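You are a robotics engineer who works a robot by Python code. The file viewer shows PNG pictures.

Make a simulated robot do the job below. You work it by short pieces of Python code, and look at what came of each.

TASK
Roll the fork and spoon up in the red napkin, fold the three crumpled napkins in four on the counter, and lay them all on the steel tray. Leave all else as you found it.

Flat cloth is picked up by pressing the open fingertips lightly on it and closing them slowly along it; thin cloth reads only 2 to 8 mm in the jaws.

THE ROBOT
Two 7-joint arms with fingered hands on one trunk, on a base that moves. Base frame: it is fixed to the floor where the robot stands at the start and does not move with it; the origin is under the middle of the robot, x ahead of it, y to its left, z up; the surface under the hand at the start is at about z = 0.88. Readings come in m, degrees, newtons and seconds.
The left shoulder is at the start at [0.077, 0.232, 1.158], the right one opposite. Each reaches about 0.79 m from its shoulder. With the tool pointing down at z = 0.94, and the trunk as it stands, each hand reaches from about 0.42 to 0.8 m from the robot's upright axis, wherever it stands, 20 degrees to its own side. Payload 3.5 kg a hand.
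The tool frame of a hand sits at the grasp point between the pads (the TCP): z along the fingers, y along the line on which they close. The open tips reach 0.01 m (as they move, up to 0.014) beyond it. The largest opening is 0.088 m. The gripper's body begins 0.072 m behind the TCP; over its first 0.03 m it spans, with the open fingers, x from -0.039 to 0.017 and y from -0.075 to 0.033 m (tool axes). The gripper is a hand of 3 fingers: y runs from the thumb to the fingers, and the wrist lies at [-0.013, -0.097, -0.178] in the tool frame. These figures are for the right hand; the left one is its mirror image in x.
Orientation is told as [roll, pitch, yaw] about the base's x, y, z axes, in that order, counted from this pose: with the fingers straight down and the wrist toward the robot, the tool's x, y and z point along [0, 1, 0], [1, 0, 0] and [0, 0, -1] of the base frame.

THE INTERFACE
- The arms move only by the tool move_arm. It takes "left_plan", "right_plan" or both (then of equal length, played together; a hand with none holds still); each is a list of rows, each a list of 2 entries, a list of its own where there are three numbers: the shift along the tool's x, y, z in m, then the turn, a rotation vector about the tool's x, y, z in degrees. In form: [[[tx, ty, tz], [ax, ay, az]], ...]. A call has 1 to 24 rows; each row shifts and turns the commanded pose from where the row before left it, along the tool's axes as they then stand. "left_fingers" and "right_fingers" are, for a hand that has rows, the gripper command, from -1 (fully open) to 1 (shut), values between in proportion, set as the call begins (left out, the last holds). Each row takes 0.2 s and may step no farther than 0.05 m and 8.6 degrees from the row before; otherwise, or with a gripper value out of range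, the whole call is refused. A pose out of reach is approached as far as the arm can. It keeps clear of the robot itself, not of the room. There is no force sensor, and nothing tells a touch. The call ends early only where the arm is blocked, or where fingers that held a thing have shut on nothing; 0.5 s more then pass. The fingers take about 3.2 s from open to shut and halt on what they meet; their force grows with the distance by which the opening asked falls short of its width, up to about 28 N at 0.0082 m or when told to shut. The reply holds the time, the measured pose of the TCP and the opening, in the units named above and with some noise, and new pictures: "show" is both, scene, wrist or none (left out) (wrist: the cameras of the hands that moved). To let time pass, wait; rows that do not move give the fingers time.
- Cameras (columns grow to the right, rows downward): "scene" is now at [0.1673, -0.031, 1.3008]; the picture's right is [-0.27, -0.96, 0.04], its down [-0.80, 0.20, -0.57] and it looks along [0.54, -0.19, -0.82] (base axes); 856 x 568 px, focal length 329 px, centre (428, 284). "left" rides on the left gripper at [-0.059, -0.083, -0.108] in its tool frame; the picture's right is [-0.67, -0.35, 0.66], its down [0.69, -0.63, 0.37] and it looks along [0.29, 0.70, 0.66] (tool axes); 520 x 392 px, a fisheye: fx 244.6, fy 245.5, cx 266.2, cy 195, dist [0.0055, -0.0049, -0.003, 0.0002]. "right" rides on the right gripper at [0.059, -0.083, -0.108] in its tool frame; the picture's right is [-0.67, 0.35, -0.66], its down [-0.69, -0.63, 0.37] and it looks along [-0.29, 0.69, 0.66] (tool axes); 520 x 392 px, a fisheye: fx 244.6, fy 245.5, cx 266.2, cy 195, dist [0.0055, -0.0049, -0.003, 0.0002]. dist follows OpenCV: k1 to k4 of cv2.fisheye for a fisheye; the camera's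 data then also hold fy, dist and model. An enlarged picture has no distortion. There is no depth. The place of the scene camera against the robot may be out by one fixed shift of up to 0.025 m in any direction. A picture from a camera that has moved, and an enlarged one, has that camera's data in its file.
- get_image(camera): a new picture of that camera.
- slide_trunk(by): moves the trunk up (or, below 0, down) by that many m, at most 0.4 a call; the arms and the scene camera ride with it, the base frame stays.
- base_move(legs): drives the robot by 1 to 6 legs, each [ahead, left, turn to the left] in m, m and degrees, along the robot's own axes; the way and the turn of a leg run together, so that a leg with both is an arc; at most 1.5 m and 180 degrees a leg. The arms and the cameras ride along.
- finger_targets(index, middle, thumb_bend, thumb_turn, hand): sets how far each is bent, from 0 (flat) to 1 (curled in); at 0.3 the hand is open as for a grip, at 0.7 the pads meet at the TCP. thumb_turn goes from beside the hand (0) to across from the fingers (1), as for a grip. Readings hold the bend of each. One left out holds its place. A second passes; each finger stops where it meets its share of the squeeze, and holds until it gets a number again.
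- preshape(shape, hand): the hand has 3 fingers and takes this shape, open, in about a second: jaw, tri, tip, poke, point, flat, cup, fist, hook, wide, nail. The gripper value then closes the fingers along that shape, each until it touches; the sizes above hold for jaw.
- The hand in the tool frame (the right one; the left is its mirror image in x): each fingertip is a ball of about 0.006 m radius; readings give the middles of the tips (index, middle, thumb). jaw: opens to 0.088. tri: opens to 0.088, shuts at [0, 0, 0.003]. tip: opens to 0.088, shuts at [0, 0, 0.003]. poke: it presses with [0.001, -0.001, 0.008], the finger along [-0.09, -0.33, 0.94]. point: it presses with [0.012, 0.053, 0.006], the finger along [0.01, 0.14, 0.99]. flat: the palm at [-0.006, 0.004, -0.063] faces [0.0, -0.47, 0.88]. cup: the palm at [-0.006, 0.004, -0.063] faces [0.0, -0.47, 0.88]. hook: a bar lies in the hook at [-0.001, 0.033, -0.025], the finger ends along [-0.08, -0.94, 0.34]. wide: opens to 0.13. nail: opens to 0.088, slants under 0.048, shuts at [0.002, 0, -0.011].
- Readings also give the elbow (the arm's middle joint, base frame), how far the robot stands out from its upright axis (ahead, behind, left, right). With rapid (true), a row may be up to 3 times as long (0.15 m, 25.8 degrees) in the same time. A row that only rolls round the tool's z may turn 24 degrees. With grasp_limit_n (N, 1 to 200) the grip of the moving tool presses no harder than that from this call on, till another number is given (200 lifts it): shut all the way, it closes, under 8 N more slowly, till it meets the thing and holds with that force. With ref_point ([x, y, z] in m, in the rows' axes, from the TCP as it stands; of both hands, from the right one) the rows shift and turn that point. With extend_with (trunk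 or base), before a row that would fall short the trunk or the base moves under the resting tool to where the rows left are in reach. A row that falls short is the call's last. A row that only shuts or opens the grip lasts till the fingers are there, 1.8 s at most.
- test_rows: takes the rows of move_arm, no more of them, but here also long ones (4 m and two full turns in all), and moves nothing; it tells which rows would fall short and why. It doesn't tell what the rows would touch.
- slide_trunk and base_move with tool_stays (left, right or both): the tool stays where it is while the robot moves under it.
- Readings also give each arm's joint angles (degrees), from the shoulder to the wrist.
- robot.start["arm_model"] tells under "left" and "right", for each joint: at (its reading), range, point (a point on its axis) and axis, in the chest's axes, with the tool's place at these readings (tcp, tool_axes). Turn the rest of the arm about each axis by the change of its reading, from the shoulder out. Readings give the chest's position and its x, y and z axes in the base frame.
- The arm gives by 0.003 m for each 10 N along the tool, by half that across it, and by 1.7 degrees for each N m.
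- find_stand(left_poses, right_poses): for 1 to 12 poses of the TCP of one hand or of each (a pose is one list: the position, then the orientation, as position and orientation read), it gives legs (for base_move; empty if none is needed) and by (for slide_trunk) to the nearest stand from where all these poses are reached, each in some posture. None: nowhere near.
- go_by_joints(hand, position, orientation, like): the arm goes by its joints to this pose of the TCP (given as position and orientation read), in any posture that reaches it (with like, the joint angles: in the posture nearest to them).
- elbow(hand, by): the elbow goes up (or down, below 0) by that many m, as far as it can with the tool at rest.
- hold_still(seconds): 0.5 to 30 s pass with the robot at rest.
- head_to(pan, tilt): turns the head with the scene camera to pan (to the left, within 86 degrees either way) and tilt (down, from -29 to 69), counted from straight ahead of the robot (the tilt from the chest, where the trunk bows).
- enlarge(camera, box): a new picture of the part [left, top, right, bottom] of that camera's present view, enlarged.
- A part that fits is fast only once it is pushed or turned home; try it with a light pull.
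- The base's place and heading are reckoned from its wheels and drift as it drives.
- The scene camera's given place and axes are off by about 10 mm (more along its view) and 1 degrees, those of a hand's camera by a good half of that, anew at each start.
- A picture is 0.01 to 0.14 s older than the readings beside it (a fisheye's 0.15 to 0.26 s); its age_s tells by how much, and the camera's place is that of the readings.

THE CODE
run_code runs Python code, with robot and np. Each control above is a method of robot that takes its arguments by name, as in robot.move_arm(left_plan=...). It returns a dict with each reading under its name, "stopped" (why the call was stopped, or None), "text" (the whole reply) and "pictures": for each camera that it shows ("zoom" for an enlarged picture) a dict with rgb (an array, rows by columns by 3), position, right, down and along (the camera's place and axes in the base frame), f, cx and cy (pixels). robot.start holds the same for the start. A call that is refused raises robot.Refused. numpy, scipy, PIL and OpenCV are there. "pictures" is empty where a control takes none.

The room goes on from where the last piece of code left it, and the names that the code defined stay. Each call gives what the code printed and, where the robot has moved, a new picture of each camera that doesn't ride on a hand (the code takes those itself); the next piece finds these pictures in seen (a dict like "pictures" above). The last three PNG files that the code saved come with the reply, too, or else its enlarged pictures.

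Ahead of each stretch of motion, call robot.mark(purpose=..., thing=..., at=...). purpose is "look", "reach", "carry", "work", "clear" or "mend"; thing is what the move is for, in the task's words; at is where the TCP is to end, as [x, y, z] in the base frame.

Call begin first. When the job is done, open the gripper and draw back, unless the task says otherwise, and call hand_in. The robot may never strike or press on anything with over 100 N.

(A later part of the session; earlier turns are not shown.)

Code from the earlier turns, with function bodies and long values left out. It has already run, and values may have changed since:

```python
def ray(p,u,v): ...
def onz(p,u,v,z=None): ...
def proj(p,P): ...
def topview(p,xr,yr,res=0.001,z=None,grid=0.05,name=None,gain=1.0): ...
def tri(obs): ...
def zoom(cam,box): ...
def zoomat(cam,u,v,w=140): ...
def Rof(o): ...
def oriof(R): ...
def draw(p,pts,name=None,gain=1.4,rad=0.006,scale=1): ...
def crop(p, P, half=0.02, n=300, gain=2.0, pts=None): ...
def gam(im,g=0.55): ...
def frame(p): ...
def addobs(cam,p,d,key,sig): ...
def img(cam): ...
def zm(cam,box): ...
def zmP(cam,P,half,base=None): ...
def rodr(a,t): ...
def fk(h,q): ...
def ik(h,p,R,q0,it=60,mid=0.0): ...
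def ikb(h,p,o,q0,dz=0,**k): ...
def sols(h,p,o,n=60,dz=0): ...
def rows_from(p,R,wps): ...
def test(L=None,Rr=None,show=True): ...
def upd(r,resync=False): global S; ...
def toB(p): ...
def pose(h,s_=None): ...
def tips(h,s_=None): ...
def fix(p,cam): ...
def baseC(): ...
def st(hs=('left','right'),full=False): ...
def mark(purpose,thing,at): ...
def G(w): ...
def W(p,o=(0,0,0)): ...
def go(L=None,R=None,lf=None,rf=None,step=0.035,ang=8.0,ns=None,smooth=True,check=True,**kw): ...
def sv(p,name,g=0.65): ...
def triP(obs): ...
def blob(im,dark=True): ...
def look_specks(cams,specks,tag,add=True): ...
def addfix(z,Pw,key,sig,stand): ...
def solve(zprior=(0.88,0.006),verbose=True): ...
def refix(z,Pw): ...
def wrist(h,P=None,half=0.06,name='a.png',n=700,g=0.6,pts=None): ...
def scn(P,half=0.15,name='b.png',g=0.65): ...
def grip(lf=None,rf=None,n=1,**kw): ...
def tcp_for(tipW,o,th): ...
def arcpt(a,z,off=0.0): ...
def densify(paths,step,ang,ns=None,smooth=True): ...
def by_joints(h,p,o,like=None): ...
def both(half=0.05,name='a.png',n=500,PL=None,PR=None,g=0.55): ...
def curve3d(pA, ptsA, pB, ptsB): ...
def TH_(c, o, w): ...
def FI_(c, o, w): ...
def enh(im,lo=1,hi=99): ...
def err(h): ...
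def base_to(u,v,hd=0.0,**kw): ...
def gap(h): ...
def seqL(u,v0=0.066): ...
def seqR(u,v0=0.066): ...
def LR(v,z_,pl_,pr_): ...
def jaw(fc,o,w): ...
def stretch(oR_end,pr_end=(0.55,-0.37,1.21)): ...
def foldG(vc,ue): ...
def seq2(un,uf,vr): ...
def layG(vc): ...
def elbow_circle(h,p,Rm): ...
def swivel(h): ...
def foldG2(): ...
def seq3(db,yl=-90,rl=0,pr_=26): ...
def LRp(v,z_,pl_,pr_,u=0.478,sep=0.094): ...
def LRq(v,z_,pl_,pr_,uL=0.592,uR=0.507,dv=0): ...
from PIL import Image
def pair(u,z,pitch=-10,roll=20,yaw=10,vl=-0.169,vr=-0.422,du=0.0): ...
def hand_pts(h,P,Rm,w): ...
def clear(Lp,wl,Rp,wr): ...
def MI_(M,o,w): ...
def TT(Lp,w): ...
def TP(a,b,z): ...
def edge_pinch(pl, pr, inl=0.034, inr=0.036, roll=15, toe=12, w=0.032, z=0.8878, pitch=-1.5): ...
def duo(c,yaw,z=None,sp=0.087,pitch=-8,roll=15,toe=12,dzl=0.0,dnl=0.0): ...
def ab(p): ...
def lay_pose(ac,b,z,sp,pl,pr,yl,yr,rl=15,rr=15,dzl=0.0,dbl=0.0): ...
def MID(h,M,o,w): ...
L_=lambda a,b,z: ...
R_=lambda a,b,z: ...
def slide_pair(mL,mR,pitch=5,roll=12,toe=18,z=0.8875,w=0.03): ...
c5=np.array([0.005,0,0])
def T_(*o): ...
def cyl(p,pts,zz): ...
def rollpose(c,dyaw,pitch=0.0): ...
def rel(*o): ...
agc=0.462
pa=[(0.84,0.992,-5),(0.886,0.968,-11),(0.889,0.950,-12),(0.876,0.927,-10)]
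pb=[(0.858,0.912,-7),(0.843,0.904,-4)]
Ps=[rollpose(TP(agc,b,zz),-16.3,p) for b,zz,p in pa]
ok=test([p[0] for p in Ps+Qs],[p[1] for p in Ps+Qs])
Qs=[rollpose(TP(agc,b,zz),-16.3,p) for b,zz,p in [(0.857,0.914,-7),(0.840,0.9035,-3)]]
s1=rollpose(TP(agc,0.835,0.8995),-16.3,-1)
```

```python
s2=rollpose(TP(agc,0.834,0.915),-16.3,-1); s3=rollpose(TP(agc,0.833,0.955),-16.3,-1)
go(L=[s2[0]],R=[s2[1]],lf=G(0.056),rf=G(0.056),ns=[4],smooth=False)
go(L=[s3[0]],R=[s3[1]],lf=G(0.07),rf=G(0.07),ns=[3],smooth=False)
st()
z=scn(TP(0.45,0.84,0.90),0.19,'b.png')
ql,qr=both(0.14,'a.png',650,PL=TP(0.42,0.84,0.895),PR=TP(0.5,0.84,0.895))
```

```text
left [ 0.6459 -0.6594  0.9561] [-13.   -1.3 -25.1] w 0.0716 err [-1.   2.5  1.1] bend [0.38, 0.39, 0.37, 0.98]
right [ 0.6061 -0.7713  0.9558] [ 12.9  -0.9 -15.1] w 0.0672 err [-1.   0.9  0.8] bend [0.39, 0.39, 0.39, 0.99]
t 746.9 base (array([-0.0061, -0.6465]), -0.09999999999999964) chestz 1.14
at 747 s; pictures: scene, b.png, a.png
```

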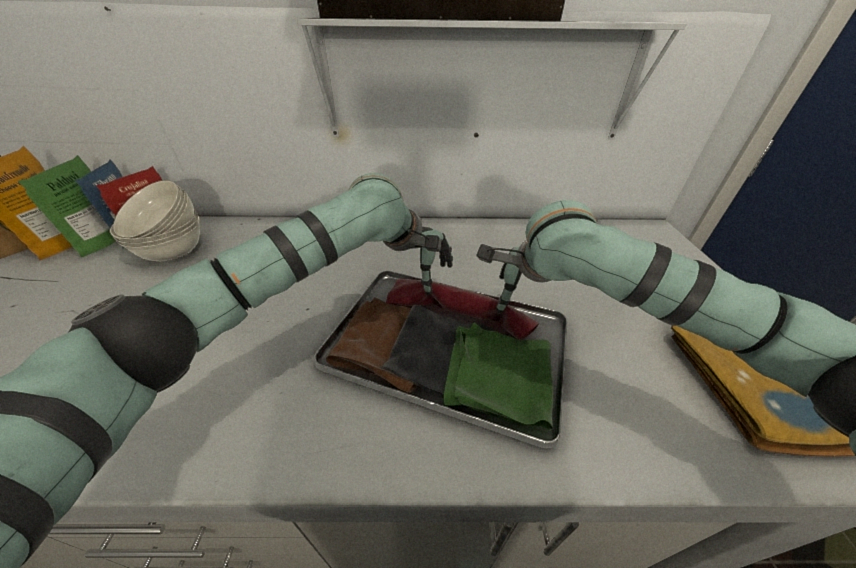

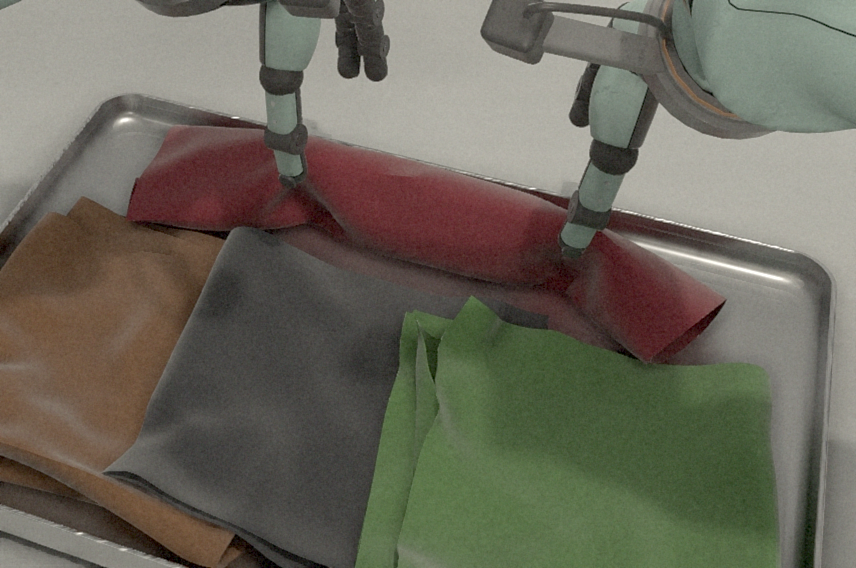

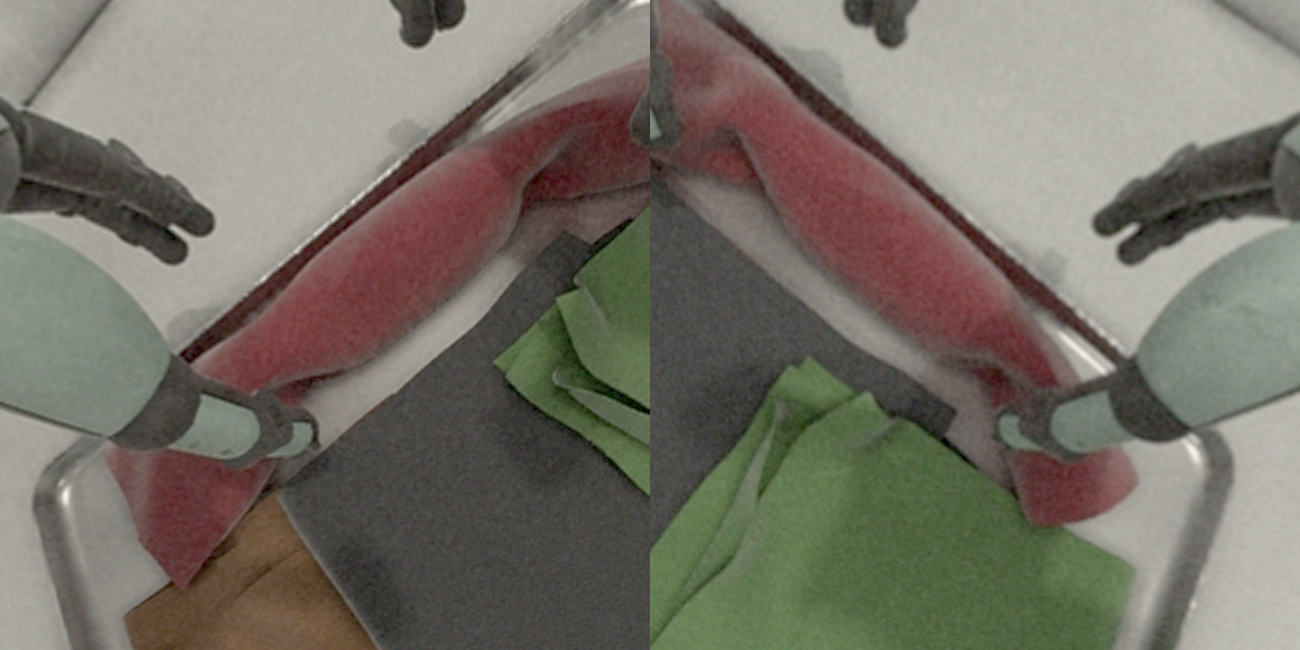

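```python
Lh=W([0.46,-0.42,1.07],[-8,-5,-5]); Rh=W([0.45,-0.90,1.07],[8,-5,0])
mark('clear','red napkin roll',Rh[0])
Lm=W([0.61,-0.62,1.01],[-12,-2,-21]); Rm=W([0.58,-0.785,1.01],[12,-2,-12])
go(L=[Lm,Lh],R=[Rm,Rh],lf=-1,rf=-1)
st(full=True)
z=scn(TP(0.45,0.75,0.89),0.23,'b.png',0.6)
z2=scn(TP(0.45,0.84,0.895),0.16,'c.png',0.55)
ql,qr=both(0.22,'a.png',650,PL=TP(0.42,0.78,0.895),PR=TP(0.5,0.78,0.895))
```

```text
left [ 0.4581 -0.4179  1.0704] [-8.2 -5.2 -5. ] w 0.0828 err [-1.9  2.1  0.4] bend [0.31, 0.3, 0.33, 0.97] q [69.1, 89.3, -40.2, 131.2, 97.4, -80.9, 86.4] el [ 0.19 -0.13  1.19]
right [ 0.4481 -0.8993  1.0716] [ 8.1 -5.1  0. ] w 0.0852 err [-1.9  0.7  1.6] bend [0.32, 0.3, 0.33, 0.97] q [60.9, 93.2, -31.7, 132.8, 98.5, -82.6, 89.0] el [ 0.16 -1.16  1.19]
t 750.4 base (array([-0.0062, -0.6465]), -0.09999999999999964) chestz 1.14
at 750 s; pictures: scene, b.png, c.png, a.png
```

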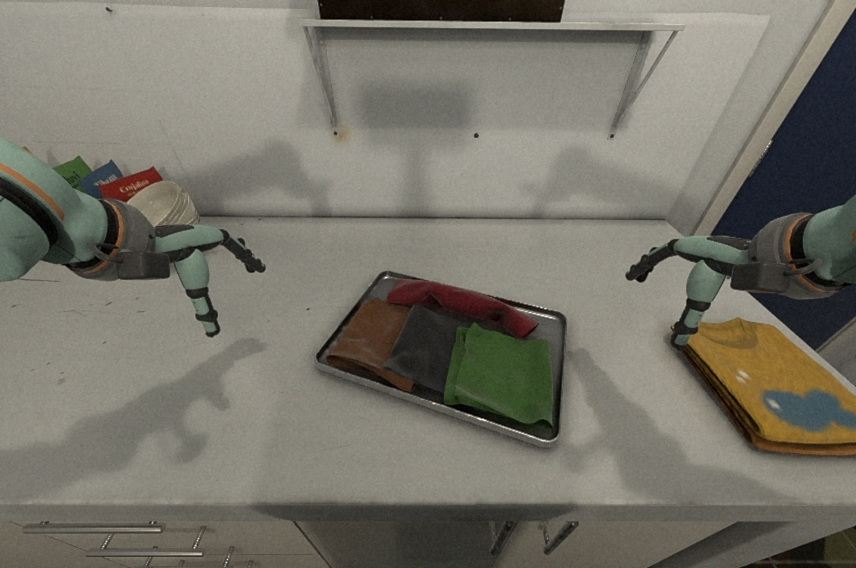

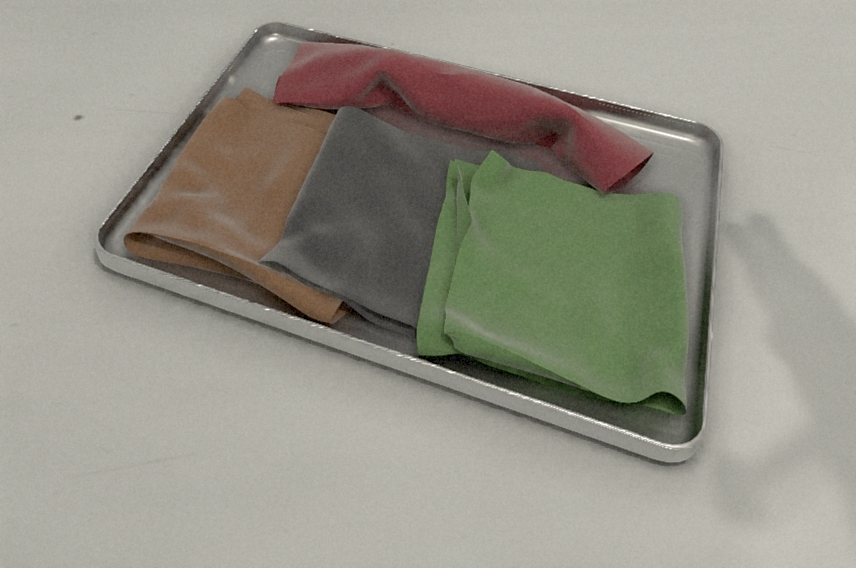

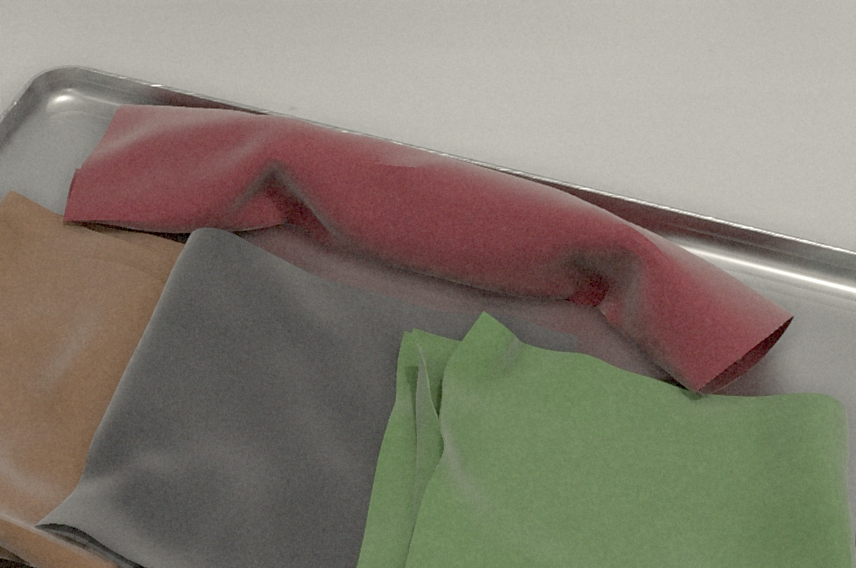

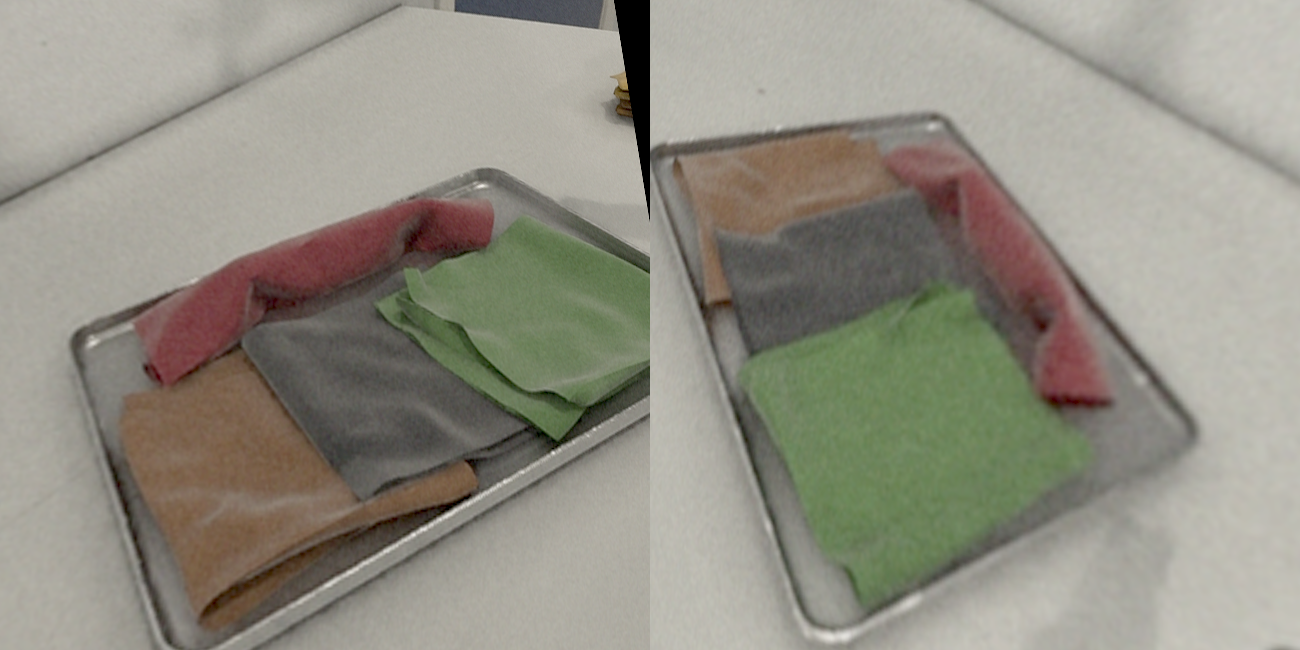

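```python
for nm,pts in dict(near=[(130,263),(400,360),(640,437)],right=[(703,410),(720,170)],far=[(300,27),(690,118)],left=[(108,215),(245,42)]).items():
    print(nm,[np.round(ab(onz(z,*p,0.899)-c5),3) for p in pts])
print('roll ends',[np.round(ab(onz(z,*p,0.893)-c5),3) for p in [(276,102),(299,43),(606,192),(652,154)]])
print('green',[np.round(ab(onz(z,*p,0.892)-c5),3) for p in [(419,355),(450,160),(682,196),(685,412)]])
print('brown',[np.round(ab(onz(z,*p,0.892)-c5),3) for p in [(124,242),(246,89),(333,323)]])
_,a=wrist('left',TP(0.32,0.83,0.895),0.06,None,600);_,b=wrist('right',TP(0.58,0.83,0.895),0.06,None,600);Image.fromarray(np.hstack([a,b])).save('a.png')
Image.fromarray(robot.start['pictures']['scene']['rgb']).save('c.png')
```

```text
near [array([0.296, 0.62 , 0.899]), array([0.475, 0.618, 0.899]), array([0.607, 0.621, 0.899])]
right [array([0.637, 0.648, 0.899]), array([0.638, 0.834, 0.899])]
far [array([0.294, 0.877, 0.899]), array([0.614, 0.881, 0.899])]
left [array([0.261, 0.647, 0.899]), array([0.26 , 0.842, 0.899])]
roll ends [array([0.313, 0.791, 0.893]), array([0.299, 0.864, 0.893]), array([0.566, 0.79 , 0.893]), array([0.592, 0.839, 0.893])]
green [array([0.483, 0.628, 0.892]), array([0.456, 0.782, 0.892]), array([0.616, 0.806, 0.892]), array([0.63 , 0.648, 0.892])]
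brown [array([0.279, 0.636, 0.892]), array([0.284, 0.797, 0.892]), array([0.428, 0.63 , 0.892])]
at 750 s; pictures: a.png, c.png
```

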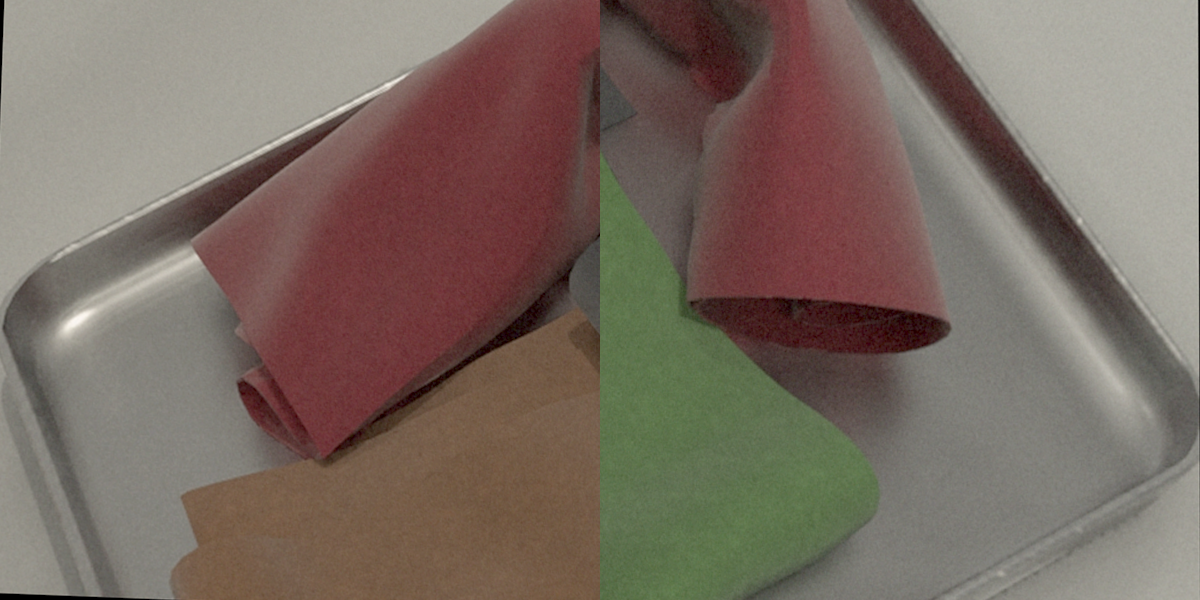

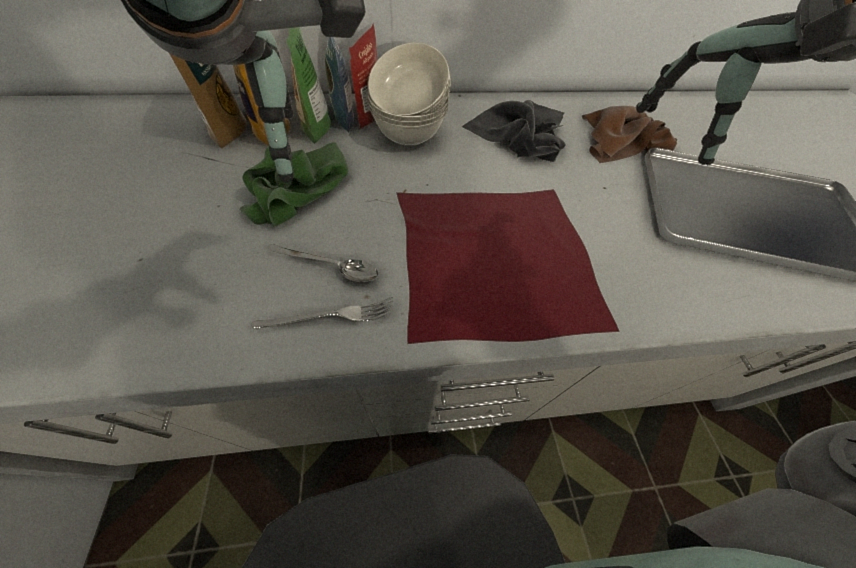

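Request:
hand_in()

```text
Handed in.
```

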